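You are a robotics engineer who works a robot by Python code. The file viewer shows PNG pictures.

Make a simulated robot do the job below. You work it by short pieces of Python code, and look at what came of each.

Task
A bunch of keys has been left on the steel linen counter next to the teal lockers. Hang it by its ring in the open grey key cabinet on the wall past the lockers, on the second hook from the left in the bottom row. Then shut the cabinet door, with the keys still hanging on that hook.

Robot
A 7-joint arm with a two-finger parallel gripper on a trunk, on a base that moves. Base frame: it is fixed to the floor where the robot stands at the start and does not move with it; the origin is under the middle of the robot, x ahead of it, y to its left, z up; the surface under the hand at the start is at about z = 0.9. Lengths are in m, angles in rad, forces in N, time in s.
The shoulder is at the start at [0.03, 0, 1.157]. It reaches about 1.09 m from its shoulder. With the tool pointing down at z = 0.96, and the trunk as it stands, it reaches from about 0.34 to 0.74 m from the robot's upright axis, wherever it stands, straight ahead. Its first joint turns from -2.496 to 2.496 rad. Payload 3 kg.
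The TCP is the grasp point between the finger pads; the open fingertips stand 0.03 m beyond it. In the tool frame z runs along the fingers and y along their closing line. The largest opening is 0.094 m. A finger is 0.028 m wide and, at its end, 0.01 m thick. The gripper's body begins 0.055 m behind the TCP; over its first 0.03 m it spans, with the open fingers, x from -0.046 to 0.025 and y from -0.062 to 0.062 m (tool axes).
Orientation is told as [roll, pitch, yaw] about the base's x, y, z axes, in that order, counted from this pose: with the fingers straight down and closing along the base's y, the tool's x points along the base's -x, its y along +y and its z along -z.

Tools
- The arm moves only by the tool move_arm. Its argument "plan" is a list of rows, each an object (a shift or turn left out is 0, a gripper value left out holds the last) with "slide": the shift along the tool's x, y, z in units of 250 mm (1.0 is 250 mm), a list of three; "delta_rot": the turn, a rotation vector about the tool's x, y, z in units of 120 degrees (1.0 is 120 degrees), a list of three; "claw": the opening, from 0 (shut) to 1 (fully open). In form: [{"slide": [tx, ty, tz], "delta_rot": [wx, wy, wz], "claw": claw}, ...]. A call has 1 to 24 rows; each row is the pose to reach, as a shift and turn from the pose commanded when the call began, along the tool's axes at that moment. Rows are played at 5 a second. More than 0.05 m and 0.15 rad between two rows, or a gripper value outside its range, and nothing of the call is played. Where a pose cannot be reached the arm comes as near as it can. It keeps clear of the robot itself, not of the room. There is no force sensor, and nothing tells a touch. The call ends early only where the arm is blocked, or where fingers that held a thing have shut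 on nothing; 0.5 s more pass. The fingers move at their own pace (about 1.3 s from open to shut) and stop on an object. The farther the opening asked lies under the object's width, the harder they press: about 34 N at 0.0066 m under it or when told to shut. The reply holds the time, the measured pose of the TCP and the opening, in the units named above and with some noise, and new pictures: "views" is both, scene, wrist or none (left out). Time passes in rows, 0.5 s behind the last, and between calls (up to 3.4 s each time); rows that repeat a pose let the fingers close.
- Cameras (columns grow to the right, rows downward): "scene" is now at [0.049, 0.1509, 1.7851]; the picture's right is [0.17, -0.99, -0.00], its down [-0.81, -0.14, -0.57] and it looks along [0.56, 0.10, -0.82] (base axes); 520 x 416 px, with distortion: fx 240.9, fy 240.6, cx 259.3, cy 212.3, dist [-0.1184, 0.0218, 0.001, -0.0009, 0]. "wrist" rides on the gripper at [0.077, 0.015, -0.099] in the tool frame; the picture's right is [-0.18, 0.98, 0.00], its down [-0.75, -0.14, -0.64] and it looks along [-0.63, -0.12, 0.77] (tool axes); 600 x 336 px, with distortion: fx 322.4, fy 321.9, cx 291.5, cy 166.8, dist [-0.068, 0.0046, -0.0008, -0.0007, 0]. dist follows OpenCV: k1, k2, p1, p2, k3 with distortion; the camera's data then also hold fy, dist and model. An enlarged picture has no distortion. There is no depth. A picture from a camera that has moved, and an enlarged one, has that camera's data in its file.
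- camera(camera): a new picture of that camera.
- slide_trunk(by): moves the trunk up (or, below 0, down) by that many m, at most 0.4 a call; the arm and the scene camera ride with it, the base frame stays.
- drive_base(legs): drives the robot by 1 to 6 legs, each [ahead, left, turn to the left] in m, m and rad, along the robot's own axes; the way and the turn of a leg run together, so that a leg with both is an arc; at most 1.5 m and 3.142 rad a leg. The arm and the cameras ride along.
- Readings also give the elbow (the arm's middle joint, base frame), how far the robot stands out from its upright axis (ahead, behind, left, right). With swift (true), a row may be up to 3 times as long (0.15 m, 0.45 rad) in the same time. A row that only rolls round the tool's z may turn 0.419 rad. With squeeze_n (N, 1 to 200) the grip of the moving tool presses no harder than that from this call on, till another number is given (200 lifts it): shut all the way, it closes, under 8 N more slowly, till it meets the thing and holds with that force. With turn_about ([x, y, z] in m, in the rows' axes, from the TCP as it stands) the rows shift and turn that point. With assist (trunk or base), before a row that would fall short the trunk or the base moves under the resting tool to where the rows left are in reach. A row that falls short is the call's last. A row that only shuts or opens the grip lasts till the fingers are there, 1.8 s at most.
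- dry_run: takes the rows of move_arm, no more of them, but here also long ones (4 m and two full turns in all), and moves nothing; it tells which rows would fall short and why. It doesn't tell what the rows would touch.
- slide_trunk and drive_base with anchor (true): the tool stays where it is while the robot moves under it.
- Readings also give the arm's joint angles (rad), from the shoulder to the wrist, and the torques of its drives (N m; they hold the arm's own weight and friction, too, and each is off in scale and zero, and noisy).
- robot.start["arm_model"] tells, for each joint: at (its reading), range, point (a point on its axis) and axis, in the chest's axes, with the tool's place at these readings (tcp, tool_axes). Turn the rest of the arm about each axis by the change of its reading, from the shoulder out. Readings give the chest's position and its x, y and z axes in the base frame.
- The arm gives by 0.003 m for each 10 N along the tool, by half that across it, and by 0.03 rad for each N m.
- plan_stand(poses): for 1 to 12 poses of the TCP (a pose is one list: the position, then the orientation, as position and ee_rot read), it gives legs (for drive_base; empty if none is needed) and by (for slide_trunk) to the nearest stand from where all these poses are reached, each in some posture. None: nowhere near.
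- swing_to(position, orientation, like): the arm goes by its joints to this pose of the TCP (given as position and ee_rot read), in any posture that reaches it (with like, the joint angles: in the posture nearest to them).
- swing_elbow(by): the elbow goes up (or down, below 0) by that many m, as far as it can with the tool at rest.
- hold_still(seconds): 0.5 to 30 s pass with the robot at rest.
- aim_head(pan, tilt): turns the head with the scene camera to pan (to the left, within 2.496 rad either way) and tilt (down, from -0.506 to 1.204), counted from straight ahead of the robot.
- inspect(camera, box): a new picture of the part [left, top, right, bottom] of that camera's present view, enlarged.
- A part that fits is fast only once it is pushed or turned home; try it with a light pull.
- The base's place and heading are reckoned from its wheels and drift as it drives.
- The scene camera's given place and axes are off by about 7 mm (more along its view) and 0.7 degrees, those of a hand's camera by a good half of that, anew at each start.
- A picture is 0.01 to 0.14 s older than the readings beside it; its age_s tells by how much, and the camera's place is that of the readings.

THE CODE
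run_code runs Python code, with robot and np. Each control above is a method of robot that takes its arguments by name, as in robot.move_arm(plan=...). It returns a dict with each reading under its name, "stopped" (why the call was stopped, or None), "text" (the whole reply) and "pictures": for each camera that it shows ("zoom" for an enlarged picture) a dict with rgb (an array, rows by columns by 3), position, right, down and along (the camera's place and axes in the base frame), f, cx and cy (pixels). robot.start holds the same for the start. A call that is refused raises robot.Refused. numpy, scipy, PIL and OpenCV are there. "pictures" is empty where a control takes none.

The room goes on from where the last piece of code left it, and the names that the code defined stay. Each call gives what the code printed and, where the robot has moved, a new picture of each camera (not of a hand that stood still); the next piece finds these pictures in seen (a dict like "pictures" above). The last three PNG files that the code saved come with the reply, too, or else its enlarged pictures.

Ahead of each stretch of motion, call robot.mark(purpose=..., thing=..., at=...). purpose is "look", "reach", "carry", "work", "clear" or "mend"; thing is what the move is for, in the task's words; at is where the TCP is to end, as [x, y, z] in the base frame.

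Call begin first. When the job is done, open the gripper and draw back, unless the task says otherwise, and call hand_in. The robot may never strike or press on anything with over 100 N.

Request:
begin()

```text
The code runs in /workdir/runs/start0.
time: 0.0
position: [0.4349, -0.2797, 1.1778]
ee_rot: [0.002, 0.001, 0.001]
gripper_width: 0.0943
joint angles: [0.6, 0.183, 0.007, 0.429, -0.014, 0.293, -0.599]
joint torques: [0.43, -16.33, 0.11, -4.56, 0.22, -0.24, 0.22]
elbow: [0.3004, -0.19, 1.579]
trunk travel left (down, up): [-0.249, 0.141]
robot x, y, heading: [0.0014, -0.0008, -0.001]
stands out: [0.502, 0.265, 0.235, 0.345]
chest position: [0.0018, -0.0017, 1.2413]
chest axes: [[1.0, 0.0, -0.0019], [0.0, 1.0, 0.0012], [0.0019, -0.0012, 1.0]]
head pan, tilt: [0.171, 0.963]
at 0 s; pictures: scene, wrist
```

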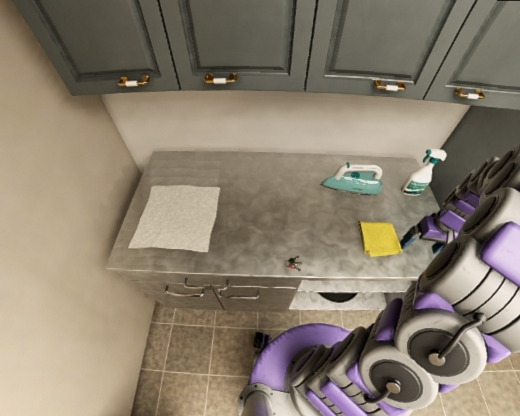

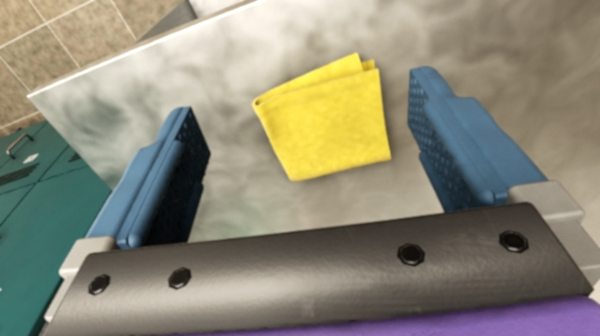

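```python
print(robot.start.keys())
print(robot.start['arm_model'])
print({k:v for k,v in robot.start['pictures']['scene'].items() if k!='rgb'})
r=robot.inspect(camera='scene',box=[270,243,320,283])
print(r['text'])
print({k:v for k,v in r['pictures']['zoom'].items() if k!='rgb'}, r['pictures']['zoom']['rgb'].shape)
z0=r['pictures']['zoom']
```

```text
dict_keys(['stopped', 'text', 'time', 'position', 'ee_rot', 'gripper_width', 'joint angles', 'joint torques', 'elbow', 'trunk travel left (down, up)', 'robot x, y, heading', 'stands out', 'chest position', 'chest axes', 'head pan, tilt', 'pictures', 'arm_model'])
{'at': [0.60022, 0.18291, 0.00663, 0.42883, -0.01414, 0.29234, -0.59795], 'range': [[-2.46091, 2.46091], [-0.41888, 0.64577], [-0.62832, 0.62832], [-0.29671, 0.64577], [-2.86234, 2.86234], [-0.68068, 0.68068], [-3.00197, 3.00197]], 'point': [[0.0278, 0.0014, -0.0841], [0.0577, -0.0191, 0.1317], [0.1159, -0.0595, 0.2482], [0.3001, -0.1887, 0.3384], [0.3435, -0.2183, 0.2949], [0.43, -0.2771, 0.1342], [0.4301, -0.2771, 0.0742]], 'axis': [[0.0019, -0.0012, -1.0], [1.6943, 2.4758, 0.0003], [1.4104, -0.965, -1.039], [2.2816, 3.2851, 0.0459], [0.6371, -0.4336, -0.6372], [1.689, 2.4794, 0.0016], [0.0025, -0.0011, -1.0]], 'slides': [False, False, False, False, False, False, False], 'tcp': [0.4305, -0.2773, -0.0608], 'tool_axes': [[-1.0, 0.0001, -0.0025], [0.0001, 1.0, -0.0011], [0.0025, -0.0011, -1.0]]}
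{'position': array([0.049 , 0.1509, 1.7851]), 'right': array([ 0.1702, -0.9854, -0.0015]), 'down': array([-0.8098, -0.139 , -0.57  ]), 'along': array([ 0.5615,  0.0982, -0.8216]), 'f': 240.9, 'cx': 259.3, 'cy': 212.3, 'fy': 240.6, 'dist': array([-0.1184,  0.0218,  0.001 , -0.0009,  0.    ]), 'model': 'radial', 'age_s': 0.037}
10.13 times; it has an f, cx and cy of its own
{'position': array([0.049 , 0.1509, 1.7851]), 'right': array([ 0.1702, -0.9854, -0.0015]), 'down': array([-0.8098, -0.139 , -0.57  ]), 'along': array([ 0.5615,  0.0982, -0.8216]), 'f': 2440.6, 'cx': -107.2, 'cy': -312.1, 'age_s': 0.037} (417, 520, 3)
at 0 s; pictures: 002_zoom.png
```

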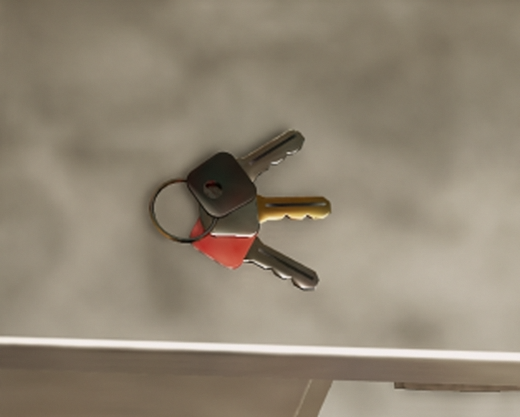

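```python
import cv2
from PIL import Image
from scipy.spatial.transform import Rotation as Rot
def ray(p,u,v):
    fx=p['f']; fy=p.get('fy',fx)
    if 'dist' in p:
        K=np.array([[fx,0,p['cx']],[0,fy,p['cy']],[0,0,1.]])
        q=cv2.undistortPointsIter(np.array([[[u,v]]],float),K,np.array(p['dist'],float),None,None,(3,100,1e-9))[0,0]
    else:
        q=[(u-p['cx'])/fx,(v-p['cy'])/fy]
    d=q[0]*np.array(p['right'])+q[1]*np.array(p['down'])+np.array(p['along'])
    return np.array(p['position']),d/np.linalg.norm(d)
def onplane(p,u,v,val,ax=2):
    o,d=ray(p,u,v); return o+d*(val-o[ax])/d[ax]
def proj(p,X):
    d=np.array(X)-p['position']; q=np.array([d@p['right'],d@p['down'],d@p['along']])
    fx=p['f']; fy=p.get('fy',fx)
    K=np.array([[fx,0,p['cx']],[0,fy,p['cy']],[0,0,1.]])
    return cv2.projectPoints(q[None],np.zeros(3),np.zeros(3),K,np.array(p.get('dist',np.zeros(5)),float))[0].ravel()
def tri(obs):
    A=np.zeros((3,3));b=np.zeros(3);L=[]
    for p,u,v in obs:
        o,d=ray(p,u,v);M=np.eye(3)-np.outer(d,d);A+=M;b+=M@o;L.append((o,M))
    X=np.linalg.solve(A,b)
    return X,[round(float(np.linalg.norm(M@(X-o))),4) for o,M in L]
def save(p,name,s=2):
    im=Image.fromarray(p['rgb']); im.resize((im.width*s,im.height*s),Image.LANCZOS).save(name)
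np.set_printoptions(precision=4,suppress=True)
s0=robot.start['pictures']['scene']; w0=robot.start['pictures']['wrist']
z1=robot.inspect(camera='scene',box=[281,253,306,273])['pictures']['zoom']
save(z1,'z1.png')
for nm,(u,v) in dict(ringL=(150,211),ringC=(183,211),tip=(331,207),hole=(213,189),edge1=(0,343),edge2=(519,357)).items(): print(nm,onplane(z0,u,v,0.9))
robot.mark(purpose='look',thing='key cabinet',at=list(robot.start['position']))
r=robot.aim_head(pan=-1.2,tilt=0.45); s1=r['pictures']['scene']; save(s1,'s1.png'); print(r['text'])
```

```text
ringL [0.4296 0.1177 0.9   ]
ringC [0.4317 0.1052 0.9   ]
tip [0.443  0.0493 0.9   ]
hole [0.4427 0.0947 0.9   ]
edge1 [0.3683 0.1669 0.9   ]
edge2 [ 0.3957 -0.0235  0.9   ]
time: 1.9
position: [0.4346, -0.2797, 1.1776]
ee_rot: [0.002, 0.001, 0.001]
gripper_width: 0.0943
joint angles: [0.6, 0.183, 0.007, 0.429, -0.014, 0.293, -0.599]
joint torques: [0.35, -16.38, 0.21, -4.52, 0.2, -0.17, 0.24]
elbow: [0.3004, -0.19, 1.579]
trunk travel left (down, up): [-0.249, 0.141]
robot x, y, heading: [0.0014, -0.0008, -0.001]
stands out: [0.502, 0.265, 0.235, 0.345]
chest position: [0.0018, -0.0017, 1.2413]
chest axes: [[1.0, 0.0, -0.0019], [0.0, 1.0, 0.0013], [0.0019, -0.0013, 1.0]]
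head pan, tilt: [-1.199, 0.449]
at 2 s; pictures: scene, wrist, z1.png, s1.png
```

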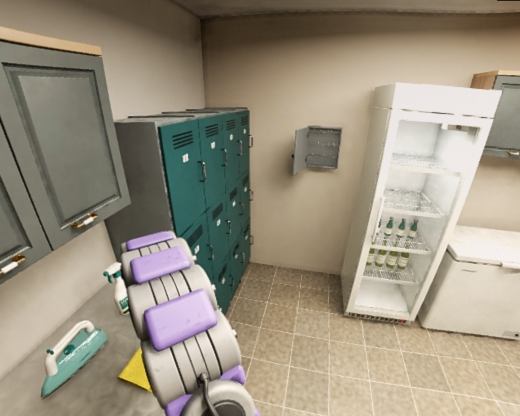

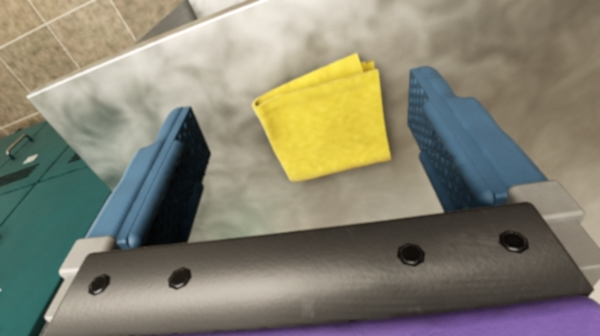

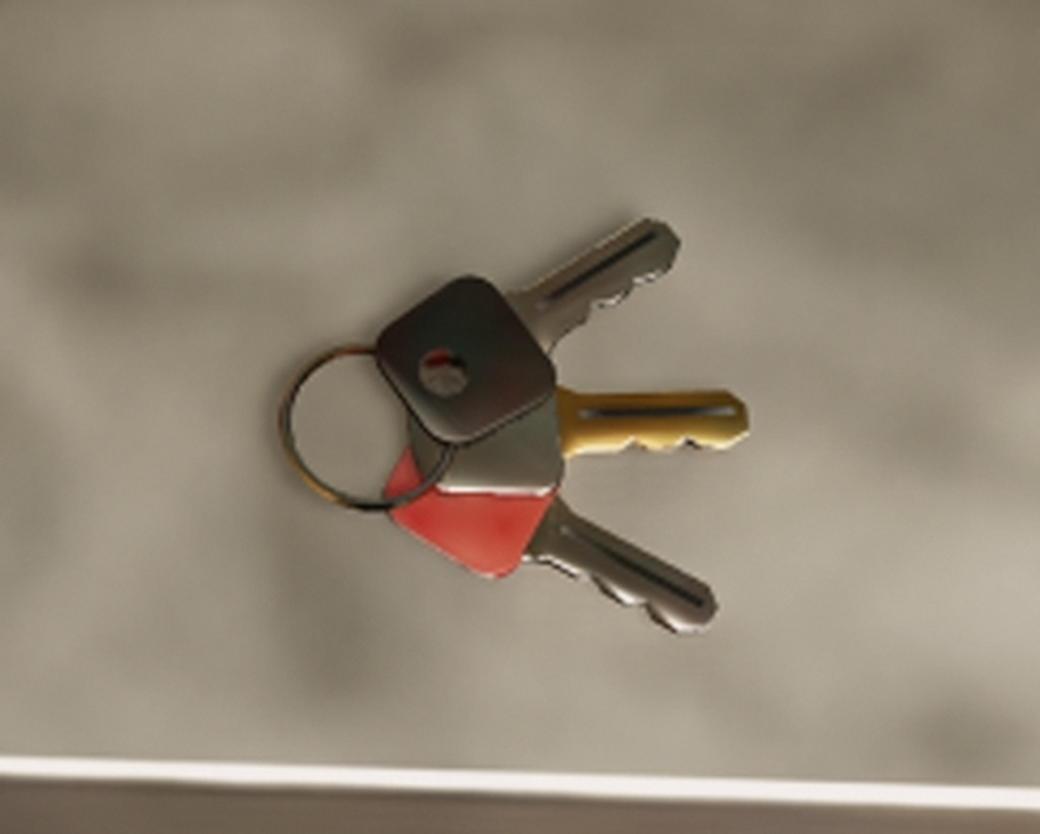

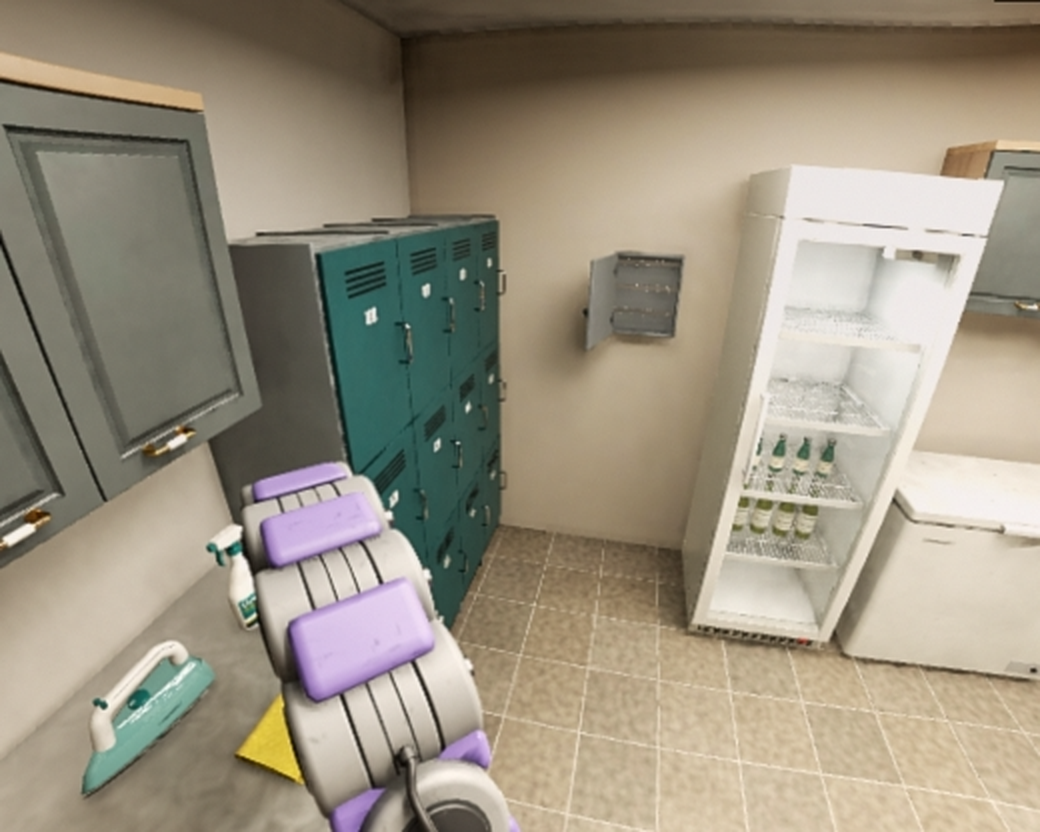

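```python
z2=robot.inspect(camera='scene',box=[280,120,355,180])['pictures']['zoom']; save(z2,'z2.png')
print({k:v for k,v in s1.items() if k!='rgb'})
for nm,(u,v) in dict(wallL=(502,525),wallR=(682,549),fridgeFL=(690,633),fridgeFR=(830,648),lockerbot=(455,625),lock2=(480,565)).items(): print(nm,onplane(s1,u/2,v/2,0))
for nm,(u,v) in dict(cFL=(108,266),cBL=(153,151),cBR=(410,157),cF=(400,277)).items(): print(nm,onplane(s0,u,v,0.9))
for nm,(u,v) in dict(cFR=(28,96),cF=(250,2)).items(): print(nm,onplane(w0,u,v,0.9))
# yellow cloth corners
print(tri([(s0,364,255),(w0,357,53)]),tri([(s0,401,254),(w0,253,101)]),tri([(s0,361,221),(w0,391,159)]),tri([(s0,393,223),(w0,291,181)]))
```

```text
{'position': array([0.0096, 0.0452, 1.8312]), 'right': array([-0.9318, -0.3629,  0.0013]), 'down': array([-0.1591,  0.4053, -0.9002]), 'along': array([ 0.3261, -0.8391, -0.4354]), 'f': 240.9, 'cx': 259.3, 'cy': 212.3, 'fy': 240.6, 'dist': array([-0.1184,  0.0218,  0.001 , -0.0009,  0.    ]), 'model': 'radial', 'age_s': 0.047}
wallL [ 0.9631 -2.1306 -0.    ]
wallR [-0.097  -2.2903  0.    ]
fridgeFL [-0.1869 -1.6803  0.    ]
fridgeFR [-0.8299 -1.7938  0.    ]
lockerbot [ 0.8685 -1.3368  0.    ]
lock2 [ 0.9361 -1.7588  0.    ]
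cFL [0.289  0.8163 0.9   ]
cBL [0.9687 0.9202 0.9   ]
cBR [ 1.1777 -0.5235  0.9   ]
cF [ 0.4425 -0.3418  0.9   ]
cFR [ 0.478  -0.6492  0.9   ]
cF [ 0.4283 -0.3258  0.9   ]
(array([ 0.523 , -0.2105,  0.8753]), [0.0067, 0.0067]) (array([ 0.5346, -0.3485,  0.9208]), [0.0004, 0.0004]) (array([ 0.6546, -0.183 ,  0.9337]), [0.0046, 0.0046]) (array([ 0.6716, -0.3272,  0.9301]), [0.004, 0.004])
at 2 s; pictures: z2.png
```

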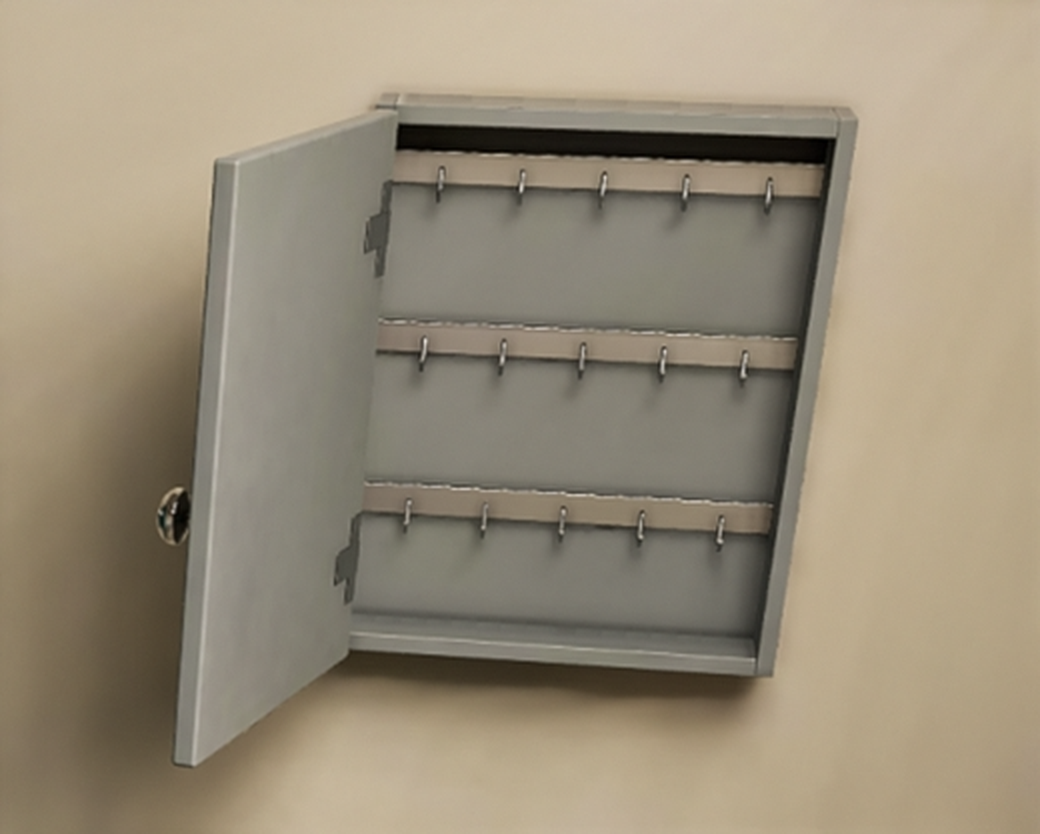

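```python
def onpl(p,u,v,P0,n):
    o,d=ray(p,u,v); return o+d*((np.array(P0)-o)@n)/(d@n)
a=0.142; n=np.array([-np.sin(a),np.cos(a),0]); ex=np.array([np.cos(a),np.sin(a),0])
W=np.array([0.43,-2.21,0])
for nm,(u,v,dd) in dict(TL=(378,107,.07),TR=(857,120,.07),BR=(773,676,.07),BL=(345,650,.07),h2=(485,508,.015),h2b=(484,535,.04),h1=(408,503,.015),h3=(562,512,.015),m2=(503,345,.015),bb=(480,622,.01)).items():
    X=onpl(z2,u/2,v/2,W+n*dd,n); print(nm,X,X@ex)
for nm,(u,v) in dict(ringL=(281,425),ringT=(365,347),ringB=(372,510),ringR=(457,432),tipM=(749,420),tipT=(668,228),tipB=(712,622),hole=(443,372),headMR=(562,430),headMB=(500,492),redB=(500,577),blackT=(470,276)).items(): print(nm,onplane(z1,u/2,v/2,0.905))
```

```text
TL [ 0.4081 -2.1424  1.6123] 0.1008177026118207
TR [ 0.112  -2.1847  1.6117] -0.1982945811056821
BR [ 0.1131 -2.1846  1.2522] -0.19722238103701317
BL [ 0.399  -2.1437  1.2524] 0.09157238202306654
h2 [ 0.3219 -2.2103  1.3444] 0.005834811931865416
h2b [ 0.3172 -2.1857  1.3312] 0.004708323841849529
h1 [ 0.3744 -2.2028  1.3452] 0.05883935103636494
h3 [ 0.27   -2.2177  1.3443] -0.04659307752393338
m2 [ 0.3213 -2.2104  1.4555] 0.0052314385138831215
bb [ 0.3178 -2.2159  1.2628] 0.0009964854268347016
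ringL [0.428  0.1179 0.905 ]
ringT [0.4424 0.1069 0.905 ]
ringB [0.4171 0.1033 0.905 ]
ringR [0.4313 0.0921 0.905 ]
tipM [0.4405 0.0498 0.905 ]
tipT [0.4692 0.0639 0.905 ]
tipB [0.4084 0.0529 0.905 ]
hole [0.4404 0.0951 0.905 ]
headMR [0.4343 0.0769 0.905 ]
headMB [0.4231 0.085  0.905 ]
redB [0.41   0.0838 0.905 ]
blackT [0.4564 0.0926 0.905 ]
at 2 s; pictures: none, as the robot has not moved
```

```python
R0=np.diag([-1.,1,-1])
def RofE(e): return Rot.from_euler('xyz',e).as_matrix()@R0
def EofR(R): return Rot.from_matrix(R@R0.T).as_euler('xyz')
class S: pass
st=S(); st.p=np.array([0.4348,-0.2797,1.1777]); st.R=RofE([0.002,0.001,0.001]); st.c=1.0
def rows_from(poses):
    out=[]
    for p,R,c in poses:
        out.append(dict(slide=(st.R.T@(np.array(p)-st.p)/0.25).tolist(),delta_rot=(Rot.from_matrix(st.R.T@R).as_rotvec()/np.radians(120)).tolist(),claw=float(c)))
    return out
def seg(p0,Ra,c0,p1,Rb,c1,step=0.035,rstep=0.12,n=None,ease=False):
    rv=Rot.from_matrix(Ra.T@Rb).as_rotvec(); p0=np.array(p0);p1=np.array(p1)
    if n is None: n=int(max(1,np.ceil(np.linalg.norm(p1-p0)/step),np.ceil(np.linalg.norm(rv)/rstep)))
    out=[]
    for i in range(1,n+1):
        t=i/n
        if ease: t=0.5*t+0.5*(3*t*t-2*t**3)
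        out.append((p0+(p1-p0)*t,Ra@Rot.from_rotvec(rv*t).as_matrix(),c0+(c1-c0)*t))
    return out
def line(p,R=None,c=None,**k):
    return seg(st.p,st.R,st.c,p,st.R if R is None else R,st.c if c is None else c,**k)
def brief(r):
    for k in ['stopped','time','position','ee_rot','gripper_width','joint angles','joint torques','elbow','robot x, y, heading','chest position']: print(k,r.get(k),end='; ')
    print()
def play(poses,**k):
    r=robot.move_arm(plan=rows_from(poses),**k)
    st.p,st.R,st.c=np.array(poses[-1][0]),poses[-1][1],poses[-1][2]
    st.r=r; brief(r); print('cmd',st.p,'err',np.array(r['position'])-st.p,'rot err',Rot.from_matrix(RofE(r['ee_rot'])@st.R.T).as_rotvec())
    if r['stopped']: print(r['text'])
    return r
Rg=RofE([0,0,1.76])
P=line([0.447,0.01,1.05],Rg,0.78,n=16,ease=True)
print(robot.dry_run(plan=rows_from(P+[(np.array([0.433,0.088,0.97]),Rg,0.78),(np.array([0.433,0.088,0.925]),Rg,0.78)]))['text'])
Rh=RofE([0,-np.pi/2,0]); print(Rh)
for x in (0.5,0.6,0.7,0.8):
  for y in (0,-0.2):
    print(x,y,robot.dry_run(plan=rows_from(line([x,y,1.32],Rh,n=12)))['text'])
```

```text
every row is in reach
[[-0.  0.  1.]
 [ 0.  1.  0.]
 [-1.  0. -0.]]
0.5 0 would fall short: row 6, 7, 8, 9, 10, 11, 12 (row 6: joint 4 at its end (1 is at the shoulder); short by 0.009 m and 0.052 rad; no clear posture reaches the last pose from here; it does with the base -0.071 m ahead and 0.071 to the left and the trunk moved by -0.15; with assist the robot looks for a place from which the rows are in reach)
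0.5 -0.2 would fall short: row 9, 10, 11, 12 (row 9: joint 4 at its end (1 is at the shoulder); short by 0.013 m and 0.122 rad; the last pose is in reach with the trunk moved by -0.15 m; with assist the robot looks for a place from which the rows are in reach)
0.6 0 would fall short: row 8, 9, 10, 11, 12 (row 8: joint 4 at its end (1 is at the shoulder); short by 0.014 m and 0.07 rad; the last pose is in reach with the trunk moved by -0.15 m; with assist the robot looks for a place from which the rows are in reach)
0.6 -0.2 every row is in reach
0.7 0 every row is in reach
0.7 -0.2 every row is in reach
0.8 0 every row is in reach
0.8 -0.2 every row is in reach
at 2 s; pictures: scene, wrist
```

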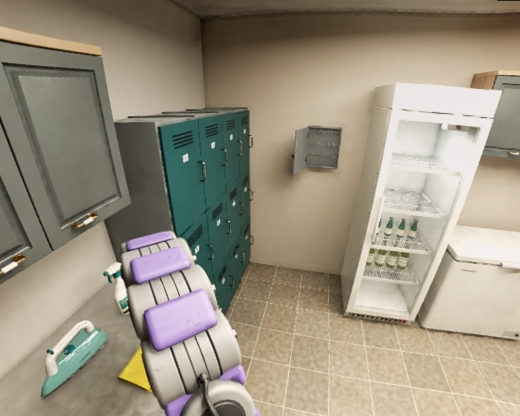

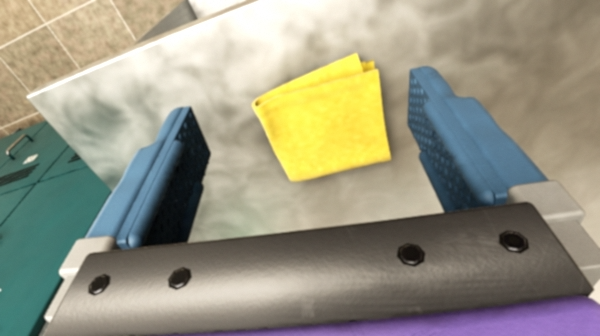

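```python
robot.mark(purpose='reach',thing='bunch of keys',at=[0.433,0.086,0.93])
robot.aim_head(pan=0.17,tilt=0.96)
r=play(P,views='both')
w1=r['pictures']['wrist']; s2=r['pictures']['scene']
u,v=proj(w1,[0.434,0.085,0.905]); print(u,v)
zw1=robot.inspect(camera='wrist',box=[int(u-90),max(0,int(v-50)),int(u+90),max(0,int(v-50))+101])['pictures']['zoom']; save(zw1,'zw1.png')
```

```text
stopped None; time 8.4; position [0.4454, 0.0116, 1.0505]; ee_rot [0.003, 0.001, 1.762]; gripper_width 0.0731; joint angles [-0.061, 0.216, 0.094, 0.541, -0.44, 0.119, -1.398]; joint torques [0.57, -15.07, -0.8, -1.73, 0.17, -0.15, 0.15]; elbow [0.3776, -0.0125, 1.504]; robot x, y, heading [0.0014, -0.0008, -0.001]; chest position [0.0026, 0.0014, 1.2413]; 
cmd [0.447 0.01  1.05 ] err [-0.0016  0.0016  0.0005] rot err [-0.0015  0.0028  0.002 ]
303.2302429620917 121.1765713962283
at 8 s; pictures: scene, wrist, zw1.png
```

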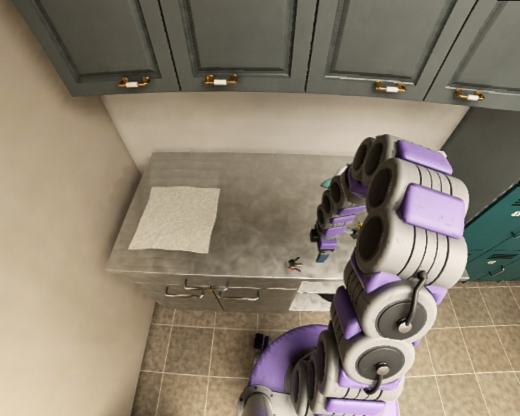

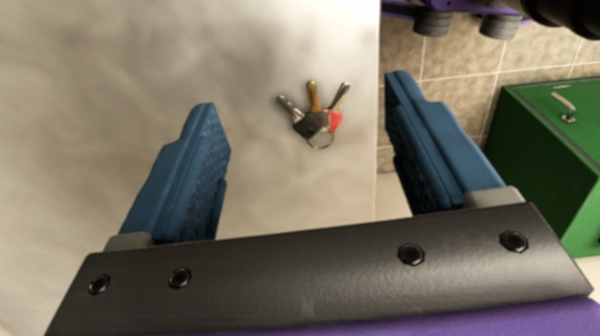

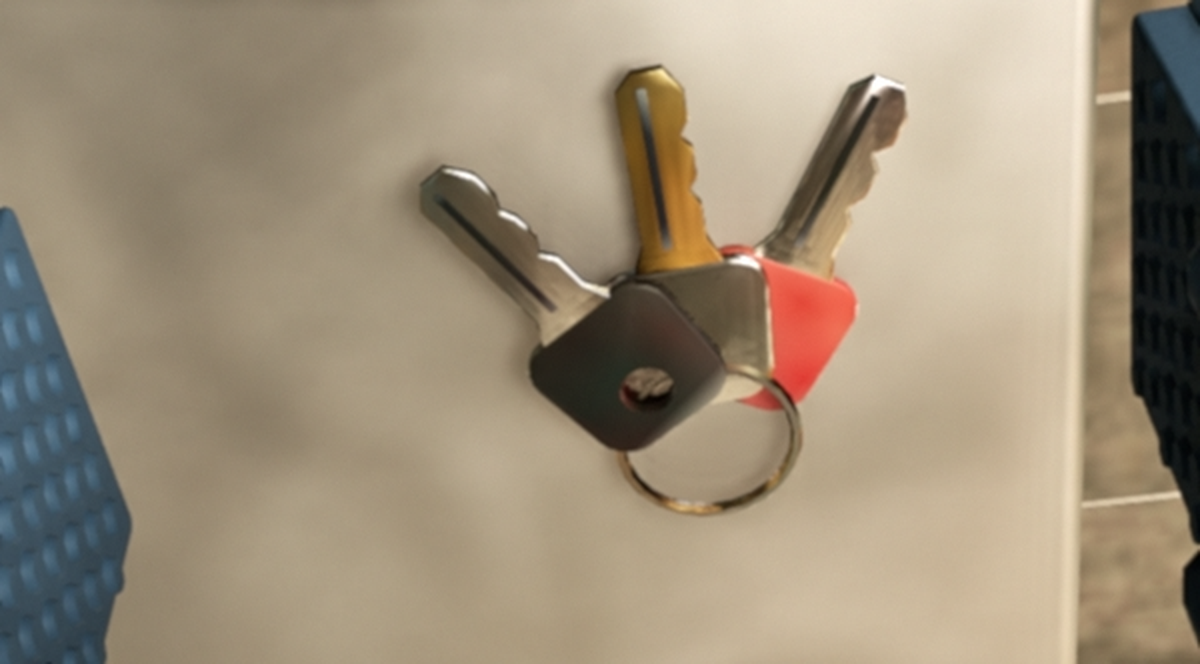

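```python
pts=dict(tipM=((749,420),(645,68)),tipT=((668,228),(432,174)),tipB=((712,622),(890,78)),hole=((443,372),(646,389)),gM=((733,410),(642,90)),gT=((657,233),(440,201)),gB=((704,605),(876,97)),red=((500,577),(857,300)))
for k,(a_,b_) in pts.items(): print(k,tri([(z1,a_[0]/2,a_[1]/2),(zw1,b_[0]/2,b_[1]/2)]))
zf=robot.inspect(camera='scene',box=[280,225,345,277])['pictures']['zoom']; save(zf,'zf.png')
zl=robot.inspect(camera='wrist',box=[120,85,300,186])['pictures']['zoom']; save(zl,'zl.png')
zr=robot.inspect(camera='wrist',box=[330,55,510,156])['pictures']['zoom']; save(zr,'zr.png')
def toolpose(r): return np.array(r['position']),RofE(r['ee_rot'])
p,R=toolpose(r)
for sy,zz in ((-1,zl),(1,zr)):
  for x in (-0.014,0.014): print(sy,x,2*proj(zz,p+R@[x,sy*0.0731/2,0.03]))
print(R.T@(w1['position']-p))
```

```text
tipM (array([0.4335, 0.0474, 0.9113]), [0.005, 0.005])
tipT (array([0.4606, 0.0617, 0.9119]), [0.0057, 0.0057])
tipB (array([0.4029, 0.0499, 0.9091]), [0.0051, 0.0051])
hole (array([0.4319, 0.0927, 0.9132]), [0.0053, 0.0053])
gM (array([0.434 , 0.0499, 0.9125]), [0.0052, 0.0052])
gT (array([0.4591, 0.0638, 0.9141]), [0.0051, 0.0051])
gB (array([0.4046, 0.0515, 0.9108]), [0.005, 0.005])
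red (array([0.4038, 0.081 , 0.9097]), [0.0052, 0.0052])
-1 -0.014 [710.2325 448.3148]
-1 0.014 [584.6492 135.9827]
1 -0.014 [269.5465 503.4191]
1 0.014 [258.832  160.8021]
[ 0.0772  0.0143 -0.099 ]
at 8 s; pictures: zf.png, zl.png, zr.png
```

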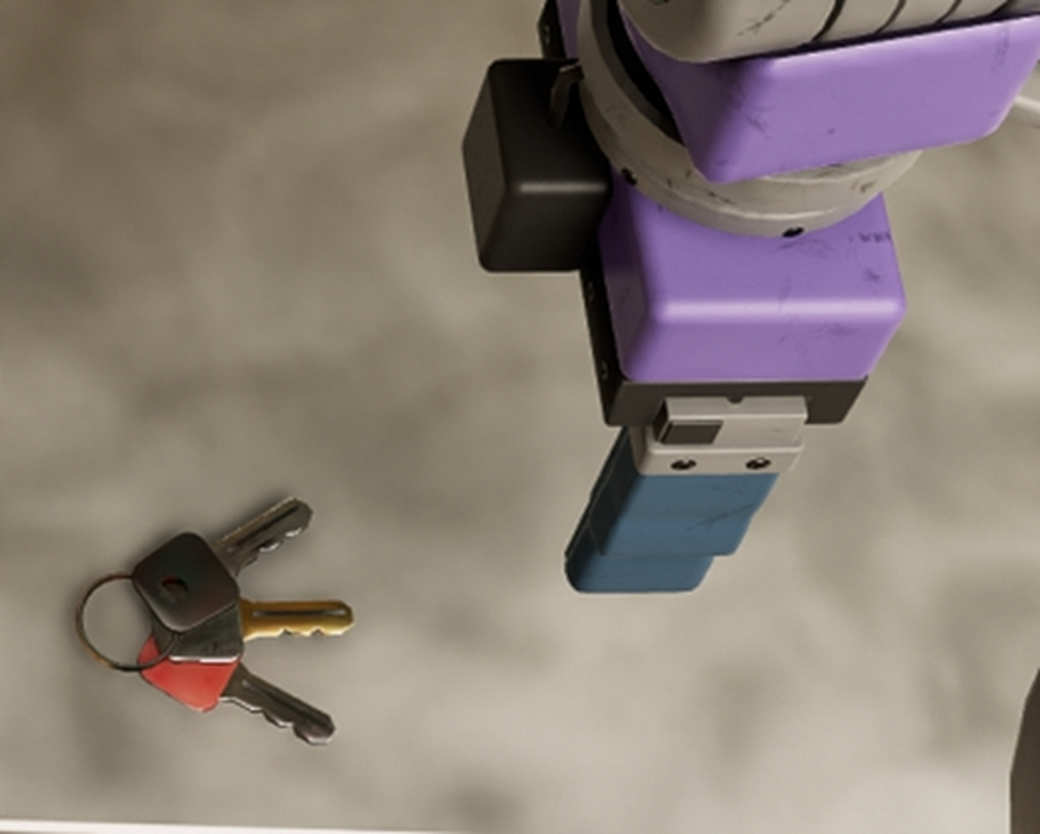

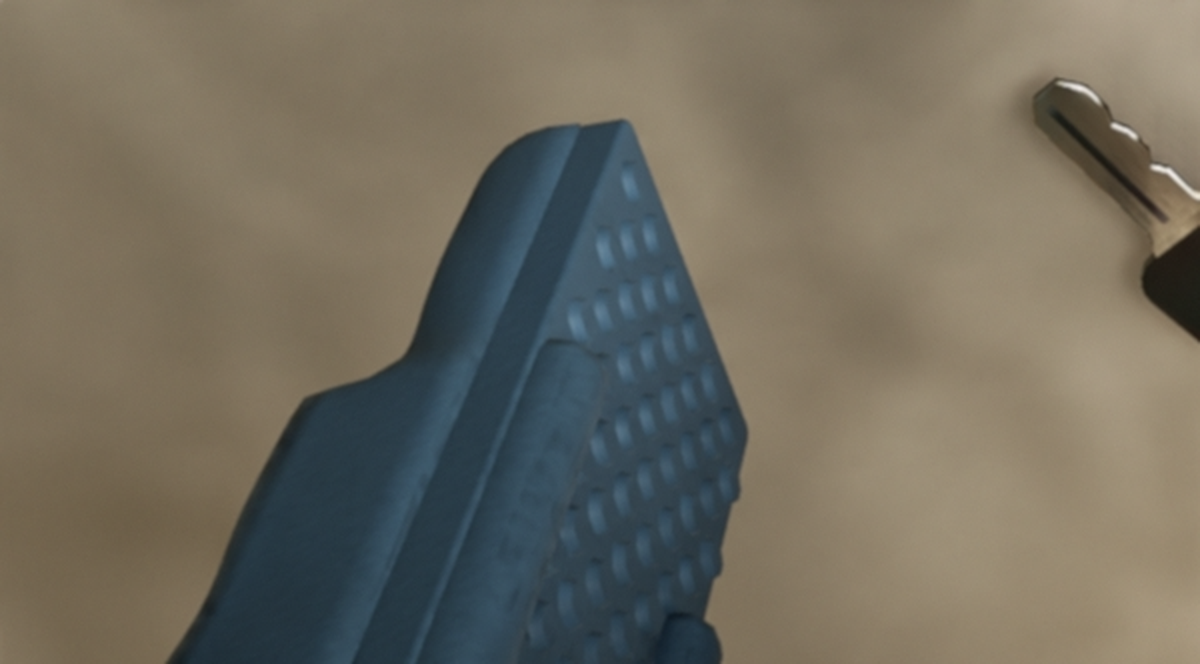

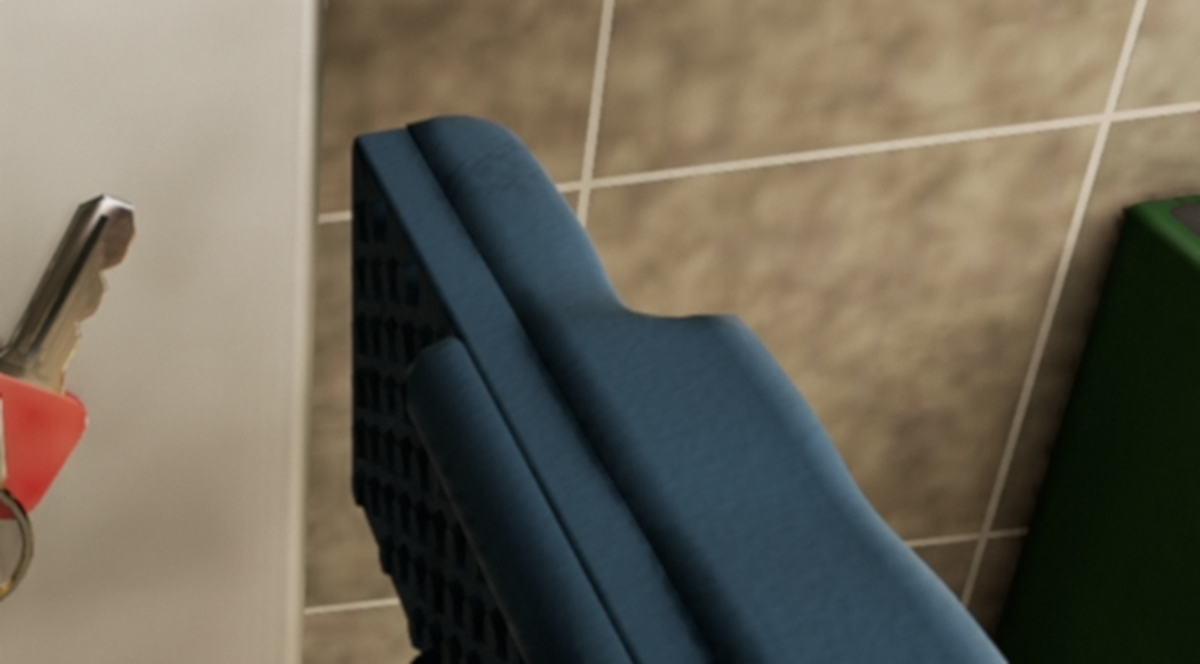

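```python
from scipy.optimize import least_squares
def corr(p,c):
    C=np.array([p['right'],p['down'],p['along']]).T
    U,_,Vt=np.linalg.svd(C); C=U@Vt
    C2=C@Rot.from_rotvec(c[3:]).as_matrix()
    q=dict(p); q['position']=np.array(p['position'])+C@c[:3]; q['right'],q['down'],q['along']=C2.T
    return q
pA,RA=toolpose(r)
fing=[(zl,-1,1,626,120),(zl,-1,-1,748,432),(zr,1,1,356,137),(zr,1,-1,355,500)]
obs={k:[('s',z1,a_[0]/2,a_[1]/2),('w',zw1,b_[0]/2,b_[1]/2)] for k,(a_,b_) in pts.items() if k in('gM','gT','gB','hole','tipM')}
def BA(obs):
    names=list(obs)
    def f(x):
        cw,cs,pad=x[:6],x[6:12],x[12:15]; X=x[15:].reshape(-1,3)
        res=[cw[:3]/0.003,cw[3:]/0.005,cs[:3]/0.006,cs[3:]/0.009,[(pad[0]-0.001)/0.001,pad[1]/0.0007,pad[2]/0.0007]]
        for zz,sy,sx,u,v in fing:
            res.append((proj(corr(zz,cw),pA+RA@[sx*(0.014+pad[1]),sy*(0.0731/2+pad[0]),0.03+pad[2]])-[u/2,v/2])/zz['f']/0.003)
        for i,k in enumerate(names):
            for t,pp,u,v in obs[k]:
                res.append((proj(corr(pp,cw if t=='w' else cs),X[i])-[u,v])/pp['f']/(0.002))
        return np.concatenate(res)
    x0=np.concatenate([np.zeros(15)]+[tri([o[1:] for o in obs[k]])[0] for k in names])
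    s=least_squares(f,x0,x_scale=0.001)
    print('cost',s.cost,'cw',s.x[:6],'cs',s.x[6:12],'pad',s.x[12:15])
    X=dict(zip(names,s.x[15:].reshape(-1,3)))
    for k in X: print(k,X[k])
    return s.x[:6],s.x[6:12],X
cw,cs,X=BA(obs)
q=corr(zw1,cw)
for nm,(u,v,z) in dict(black=(530,368,0.914),red=(857,305,0.907),ringC=(710,440,0.912),tip=(645,68,0.91)).items(): print(nm,onplane(q,u/2,v/2,z))
```

```text
cost 3.6000981422203244 cw [-0.0042  0.0007  0.0014 -0.001  -0.0017 -0.0045] cs [ 0.0008  0.0017 -0.0005 -0.0036  0.0018 -0.0001] pad [ 0.0014  0.0002 -0.    ]
tipM [0.4346 0.047  0.9069]
hole [0.4326 0.0921 0.9101]
gM [0.4349 0.0494 0.9081]
gT [0.46   0.0631 0.9113]
gB [0.4054 0.0512 0.9056]
black [0.4484 0.0863 0.914 ]
red [0.4047 0.0804 0.907 ]
ringC [0.4235 0.099  0.912 ]
tip [0.4348 0.0456 0.91  ]
at 8 s; pictures: none, as the robot has not moved
```

```python
r=play(line([0.429,0.080,0.958],Rg,0.78,n=6,ease=True),views='wrist')
w2=r['pictures']['wrist']; r2=r
u,v=proj(corr(w2,cw),[0.43,0.078,0.908]); print(u,v)
zw2=robot.inspect(camera='wrist',box=[int(u-130),max(0,int(v-80)),int(u+130),max(0,int(v-80))+146])['pictures']['zoom']; save(zw2,'zw2.png')
```

```text
stopped None; time 10.1; position [0.429, 0.0812, 0.9574]; ee_rot [0.001, 0.002, 1.761]; gripper_width 0.0731; joint angles [-0.208, 0.295, 0.019, 0.543, -0.34, 0.028, -1.244]; joint torques [0.14, -15.48, -0.34, -1.33, 0.1, -0.08, 0.21]; elbow [0.41, 0.0718, 1.4194]; robot x, y, heading [0.0014, -0.0008, -0.001]; chest position [0.002, 0.0011, 1.2416]; 
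cmd [0.429 0.08  0.958] err [ 0.      0.0012 -0.0006] rot err [-0.0022  0.0006  0.001 ]
295.0776173071552 90.40158903411748
at 10 s; pictures: scene, wrist, zw2.png
```

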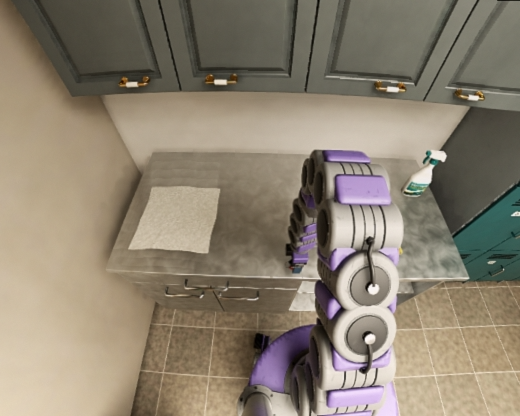

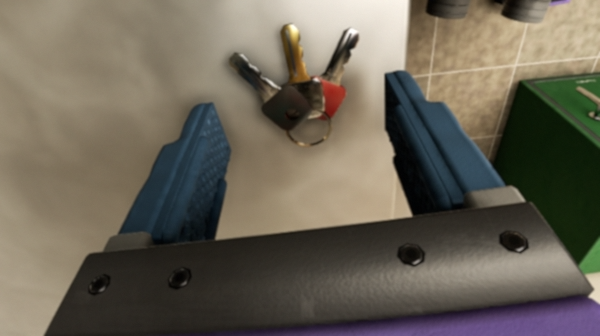

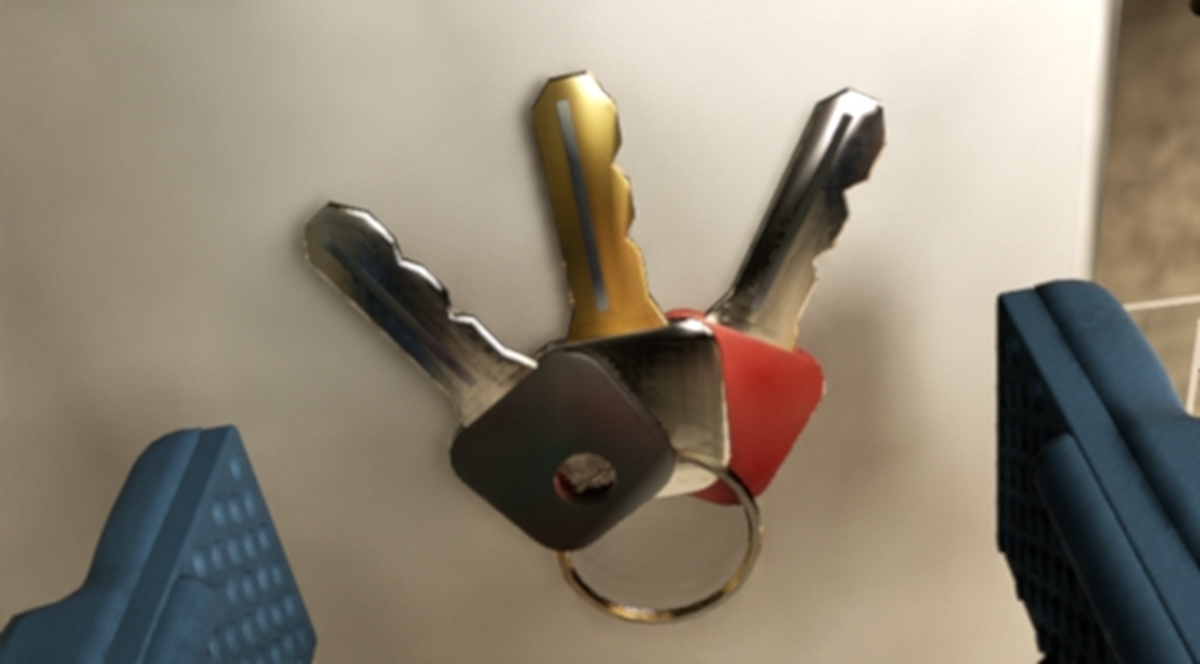

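```python
for k,(u,v) in dict(tipM=(568,74),hole=(585,478),gM=(562,101),gB=(848,115),gT=(326,245)).items(): obs[k]=obs[k][:2]+[('w',zw2,u/2,v/2)]
cw,cs,X=BA(obs)
for k in obs: print(k,tri([(corr(o[1],cw),o[2],o[3]) for o in obs[k][1:]]))
q=corr(zw2,cw); p2,R2=toolpose(r2)
zT,zM,zB=X['gT'][2],X['gM'][2],X['gB'][2]
for nm,(u,v,z) in dict(black=(450,458,zT),red=(825,382,zB),ringC=(660,535,zM+.002),ringTop=(655,623,zM+.002),ringR=(763,530,zM+.002),ringL=(557,545,zM+.002),tipM=(568,74,zM),baseM=(617,333,zM),Ttip=(303,245,zT),Tbase=(458,410,zT),Btip=(885,135,zB),Bmid=(849,215,zB),Bbase=(797,345,zB)).items():
    Y=onplane(q,u/2,v/2,z); print(nm,Y,R2.T@(Y-p2))
```

```text
cost 6.756366527887077 cw [-0.0053  0.0018  0.0016  0.0064  0.0051 -0.0045] cs [ 0.0011  0.002  -0.0004 -0.0045  0.0022 -0.0006] pad [ 0.0014  0.0002 -0.    ]
tipM [0.4337 0.0462 0.9064]
hole [0.4315 0.0908 0.9094]
gM [0.4342 0.0483 0.908 ]
gT [0.4591 0.0624 0.9105]
gB [0.4048 0.0502 0.9054]
tipM (array([0.4337, 0.0463, 0.9062]), [0.0002, 0.0002])
hole (array([0.4316, 0.0902, 0.9105]), [0.0003, 0.0003])
gM (array([0.4342, 0.0482, 0.9084]), [0.0001, 0.0001])
gT (array([0.4592, 0.0627, 0.91  ]), [0.0002, 0.0002])
gB (array([0.4049, 0.0499, 0.9061]), [0.0, 0.0])
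black [0.4472 0.0875 0.9105] [-0.0028 -0.0191  0.0469]
red [0.4036 0.08   0.9054] [-0.0037  0.0251  0.052 ]
ringC [0.4222 0.0981 0.91  ] [-0.018   0.0035  0.0474]
ringTop [0.4222 0.1113 0.91  ] [-0.0309  0.0009  0.0473]
ringR [0.4097 0.0973 0.91  ] [-0.0195  0.0159  0.0474]
ringL [0.4347 0.0997 0.91  ] [-0.0171 -0.0091  0.0473]
tipM [0.4336 0.0457 0.908 ] [0.0356 0.0022 0.0495]
baseM [0.428 0.073 0.908] [0.0078 0.0025 0.0494]
Ttip [0.4614 0.0623 0.9105] [ 0.0245 -0.0283  0.0469]
Tbase [0.4459 0.0813 0.9105] [ 0.003  -0.0167  0.0469]
Btip [0.4007 0.0521 0.9054] [0.0231 0.0333 0.0521]
Bmid [0.4033 0.0605 0.9054] [0.0154 0.0291 0.052 ]
Bbase [0.4073 0.0754 0.9054] [0.0015 0.0223 0.052 ]
at 10 s; pictures: none, as the robot has not moved
```

```python
g=p2+R2@[-0.007,0.003,0]; g[2]=0.932; g[1]-=0.0007; print(g)
Rg2=RofE([0,0,1.775])
r=play(line(g,Rg2,0.70,n=4,ease=True),views='wrist'); r3=r
zw3=robot.inspect(camera='wrist',box=[170,40,430,186])['pictures']['zoom']; save(zw3,'zw3.png')
zf=robot.inspect(camera='scene',box=[272,245,322,285])['pictures']['zoom']; save(zf,'zf.png')
```

```text
[0.4247 0.0868 0.932 ]
stopped None; time 11.2; position [0.423, 0.0875, 0.9331]; ee_rot [0.003, 0.006, 1.77]; gripper_width 0.0675; joint angles [-0.223, 0.321, 0.003, 0.538, -0.328, 0.009, -1.225]; joint torques [0.45, -17.01, -0.03, -1.64, 0.21, -0.14, 0.25]; elbow [0.4129, 0.0862, 1.3968]; robot x, y, heading [0.0014, -0.0008, -0.001]; chest position [0.002, 0.0011, 1.2416]; 
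cmd [0.4247 0.0868 0.932 ] err [-0.0017  0.0007  0.0011] rot err [-0.0065  0.0017 -0.005 ]
at 11 s; pictures: scene, wrist, zw3.png, zf.png
```

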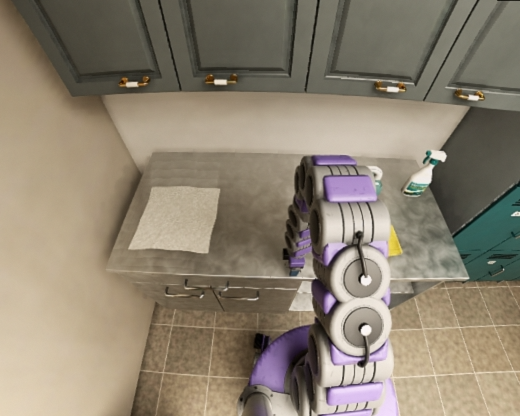

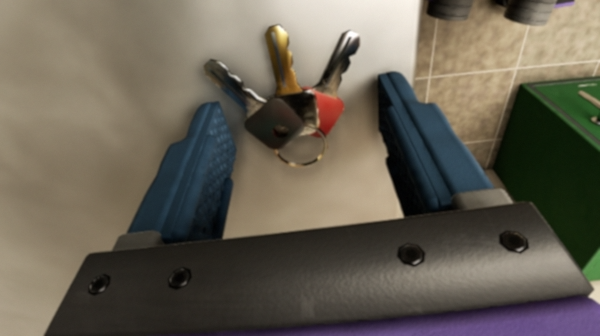

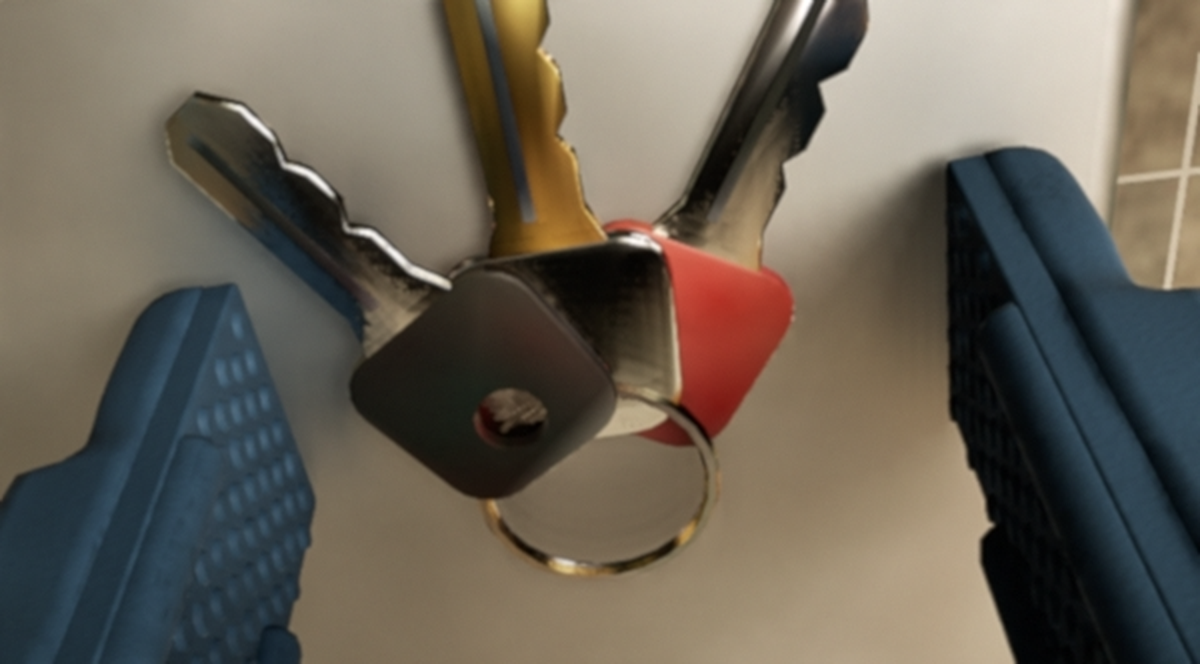

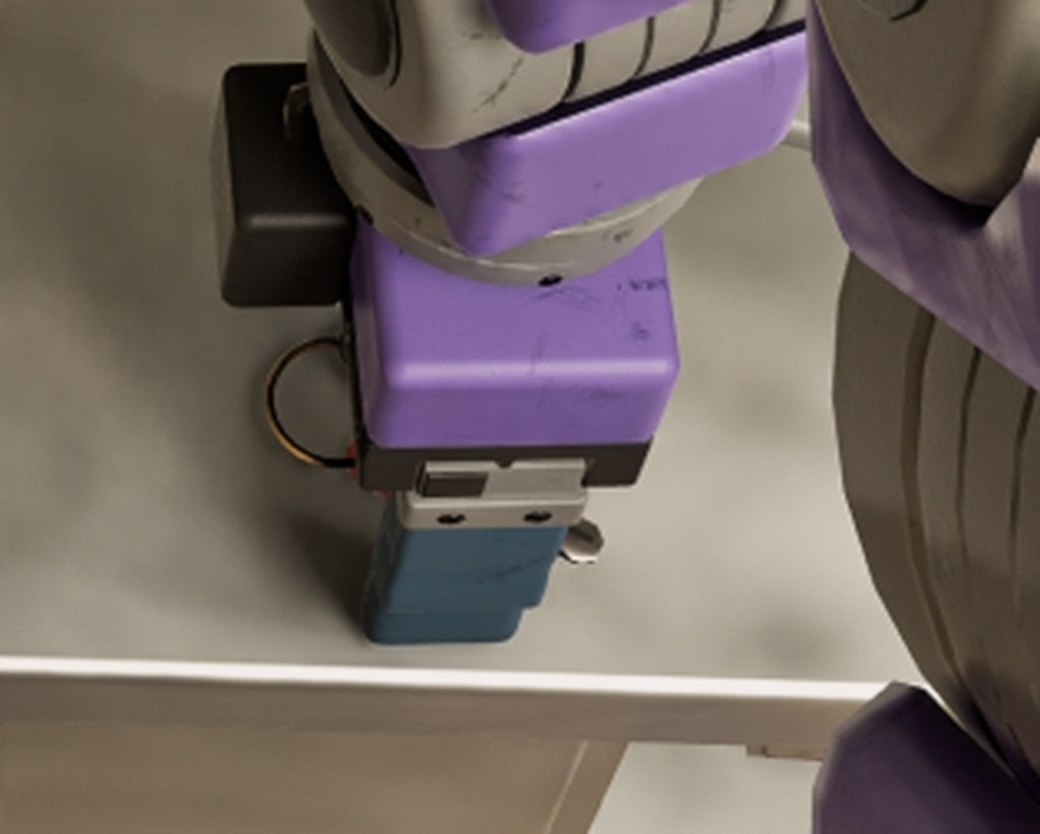

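```python
q=corr(zw3,cw); p3,R3=toolpose(r3)
for nm,(u,v,z) in dict(black=(350,395,zT),red=(795,305,zB),ringTop=(590,576,zM+.002),ringR=(720,475,zM+.002),ringL=(483,490,zM+.002),hole=(511,417,X['hole'][2]),gT=(190,139,zT),Ttip=(165,138,zT)).items():
    Y=onplane(q,u/2,v/2,z); print(nm,Y,R3.T@(Y-p3))
zr=robot.inspect(camera='wrist',box=[330,60,460,160])['pictures']['zoom']; save(zr,'zr3.png')
rr=robot.camera(camera='wrist'); print(rr['text'], rr.keys())
```

```text
black [0.4466 0.0882 0.9105] [ 0.0039 -0.0234  0.0225]
red [0.4029 0.0802 0.9054] [0.003  0.021  0.0278]
ringTop [0.4221 0.1112 0.91  ] [-0.0236 -0.0039  0.0229]
ringR [0.4091 0.0975 0.91  ] [-0.0127  0.0115  0.023 ]
ringL [0.4337 0.0999 0.91  ] [-0.0101 -0.013   0.023 ]
hole [0.4308 0.0912 0.9094] [-0.0022 -0.0084  0.0236]
gT [0.4587 0.0623 0.9105] [ 0.0316 -0.0301  0.0227]
Ttip [0.4609 0.0623 0.9105] [ 0.0321 -0.0322  0.0227]
taken dict_keys(['stopped', 'text', 'taken', 'pictures'])
at 11 s; pictures: zr3.png
```

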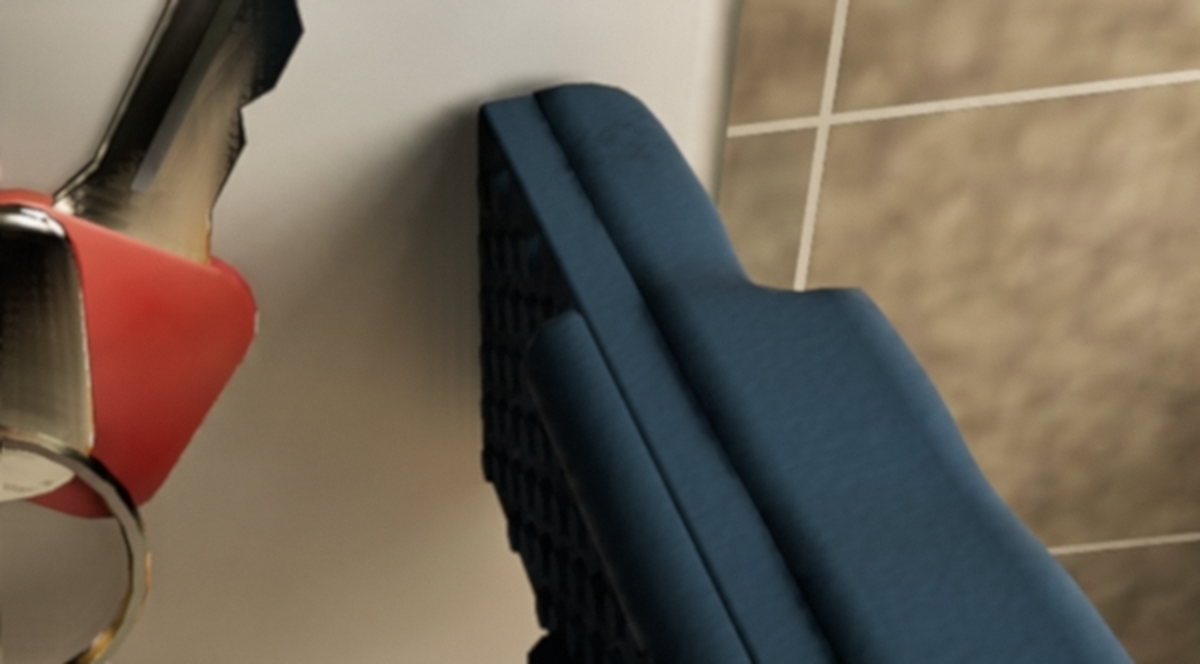

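```python
g2=st.p+[0.0008,0.0003,-0.0012]
r=play([(g2,st.R,0.70),(g2,st.R,0.0),(g2,st.R,0.0)],squeeze_n=20,views='wrist'); r4=r
zw4=robot.inspect(camera='wrist',box=[170,20,430,186])['pictures']['zoom']; save(zw4,'zw4.png')
```

```text
stopped None; time 12.7; position [0.4243, 0.0878, 0.9314]; ee_rot [-0.002, 0.001, 1.771]; gripper_width 0.0495; joint angles [-0.222, 0.323, 0.005, 0.538, -0.332, 0.007, -1.227]; joint torques [0.49, -14.03, -0.49, -0.54, 0.23, -0.52, 0.23]; elbow [0.417, 0.0858, 1.3975]; robot x, y, heading [0.0014, -0.0008, -0.001]; chest position [0.0018, 0.001, 1.2416]; 
cmd [0.4255 0.0871 0.9308] err [-0.0012  0.0007  0.0006] rot err [-0.0006 -0.0022 -0.004 ]
at 13 s; pictures: scene, wrist, zw4.png
```

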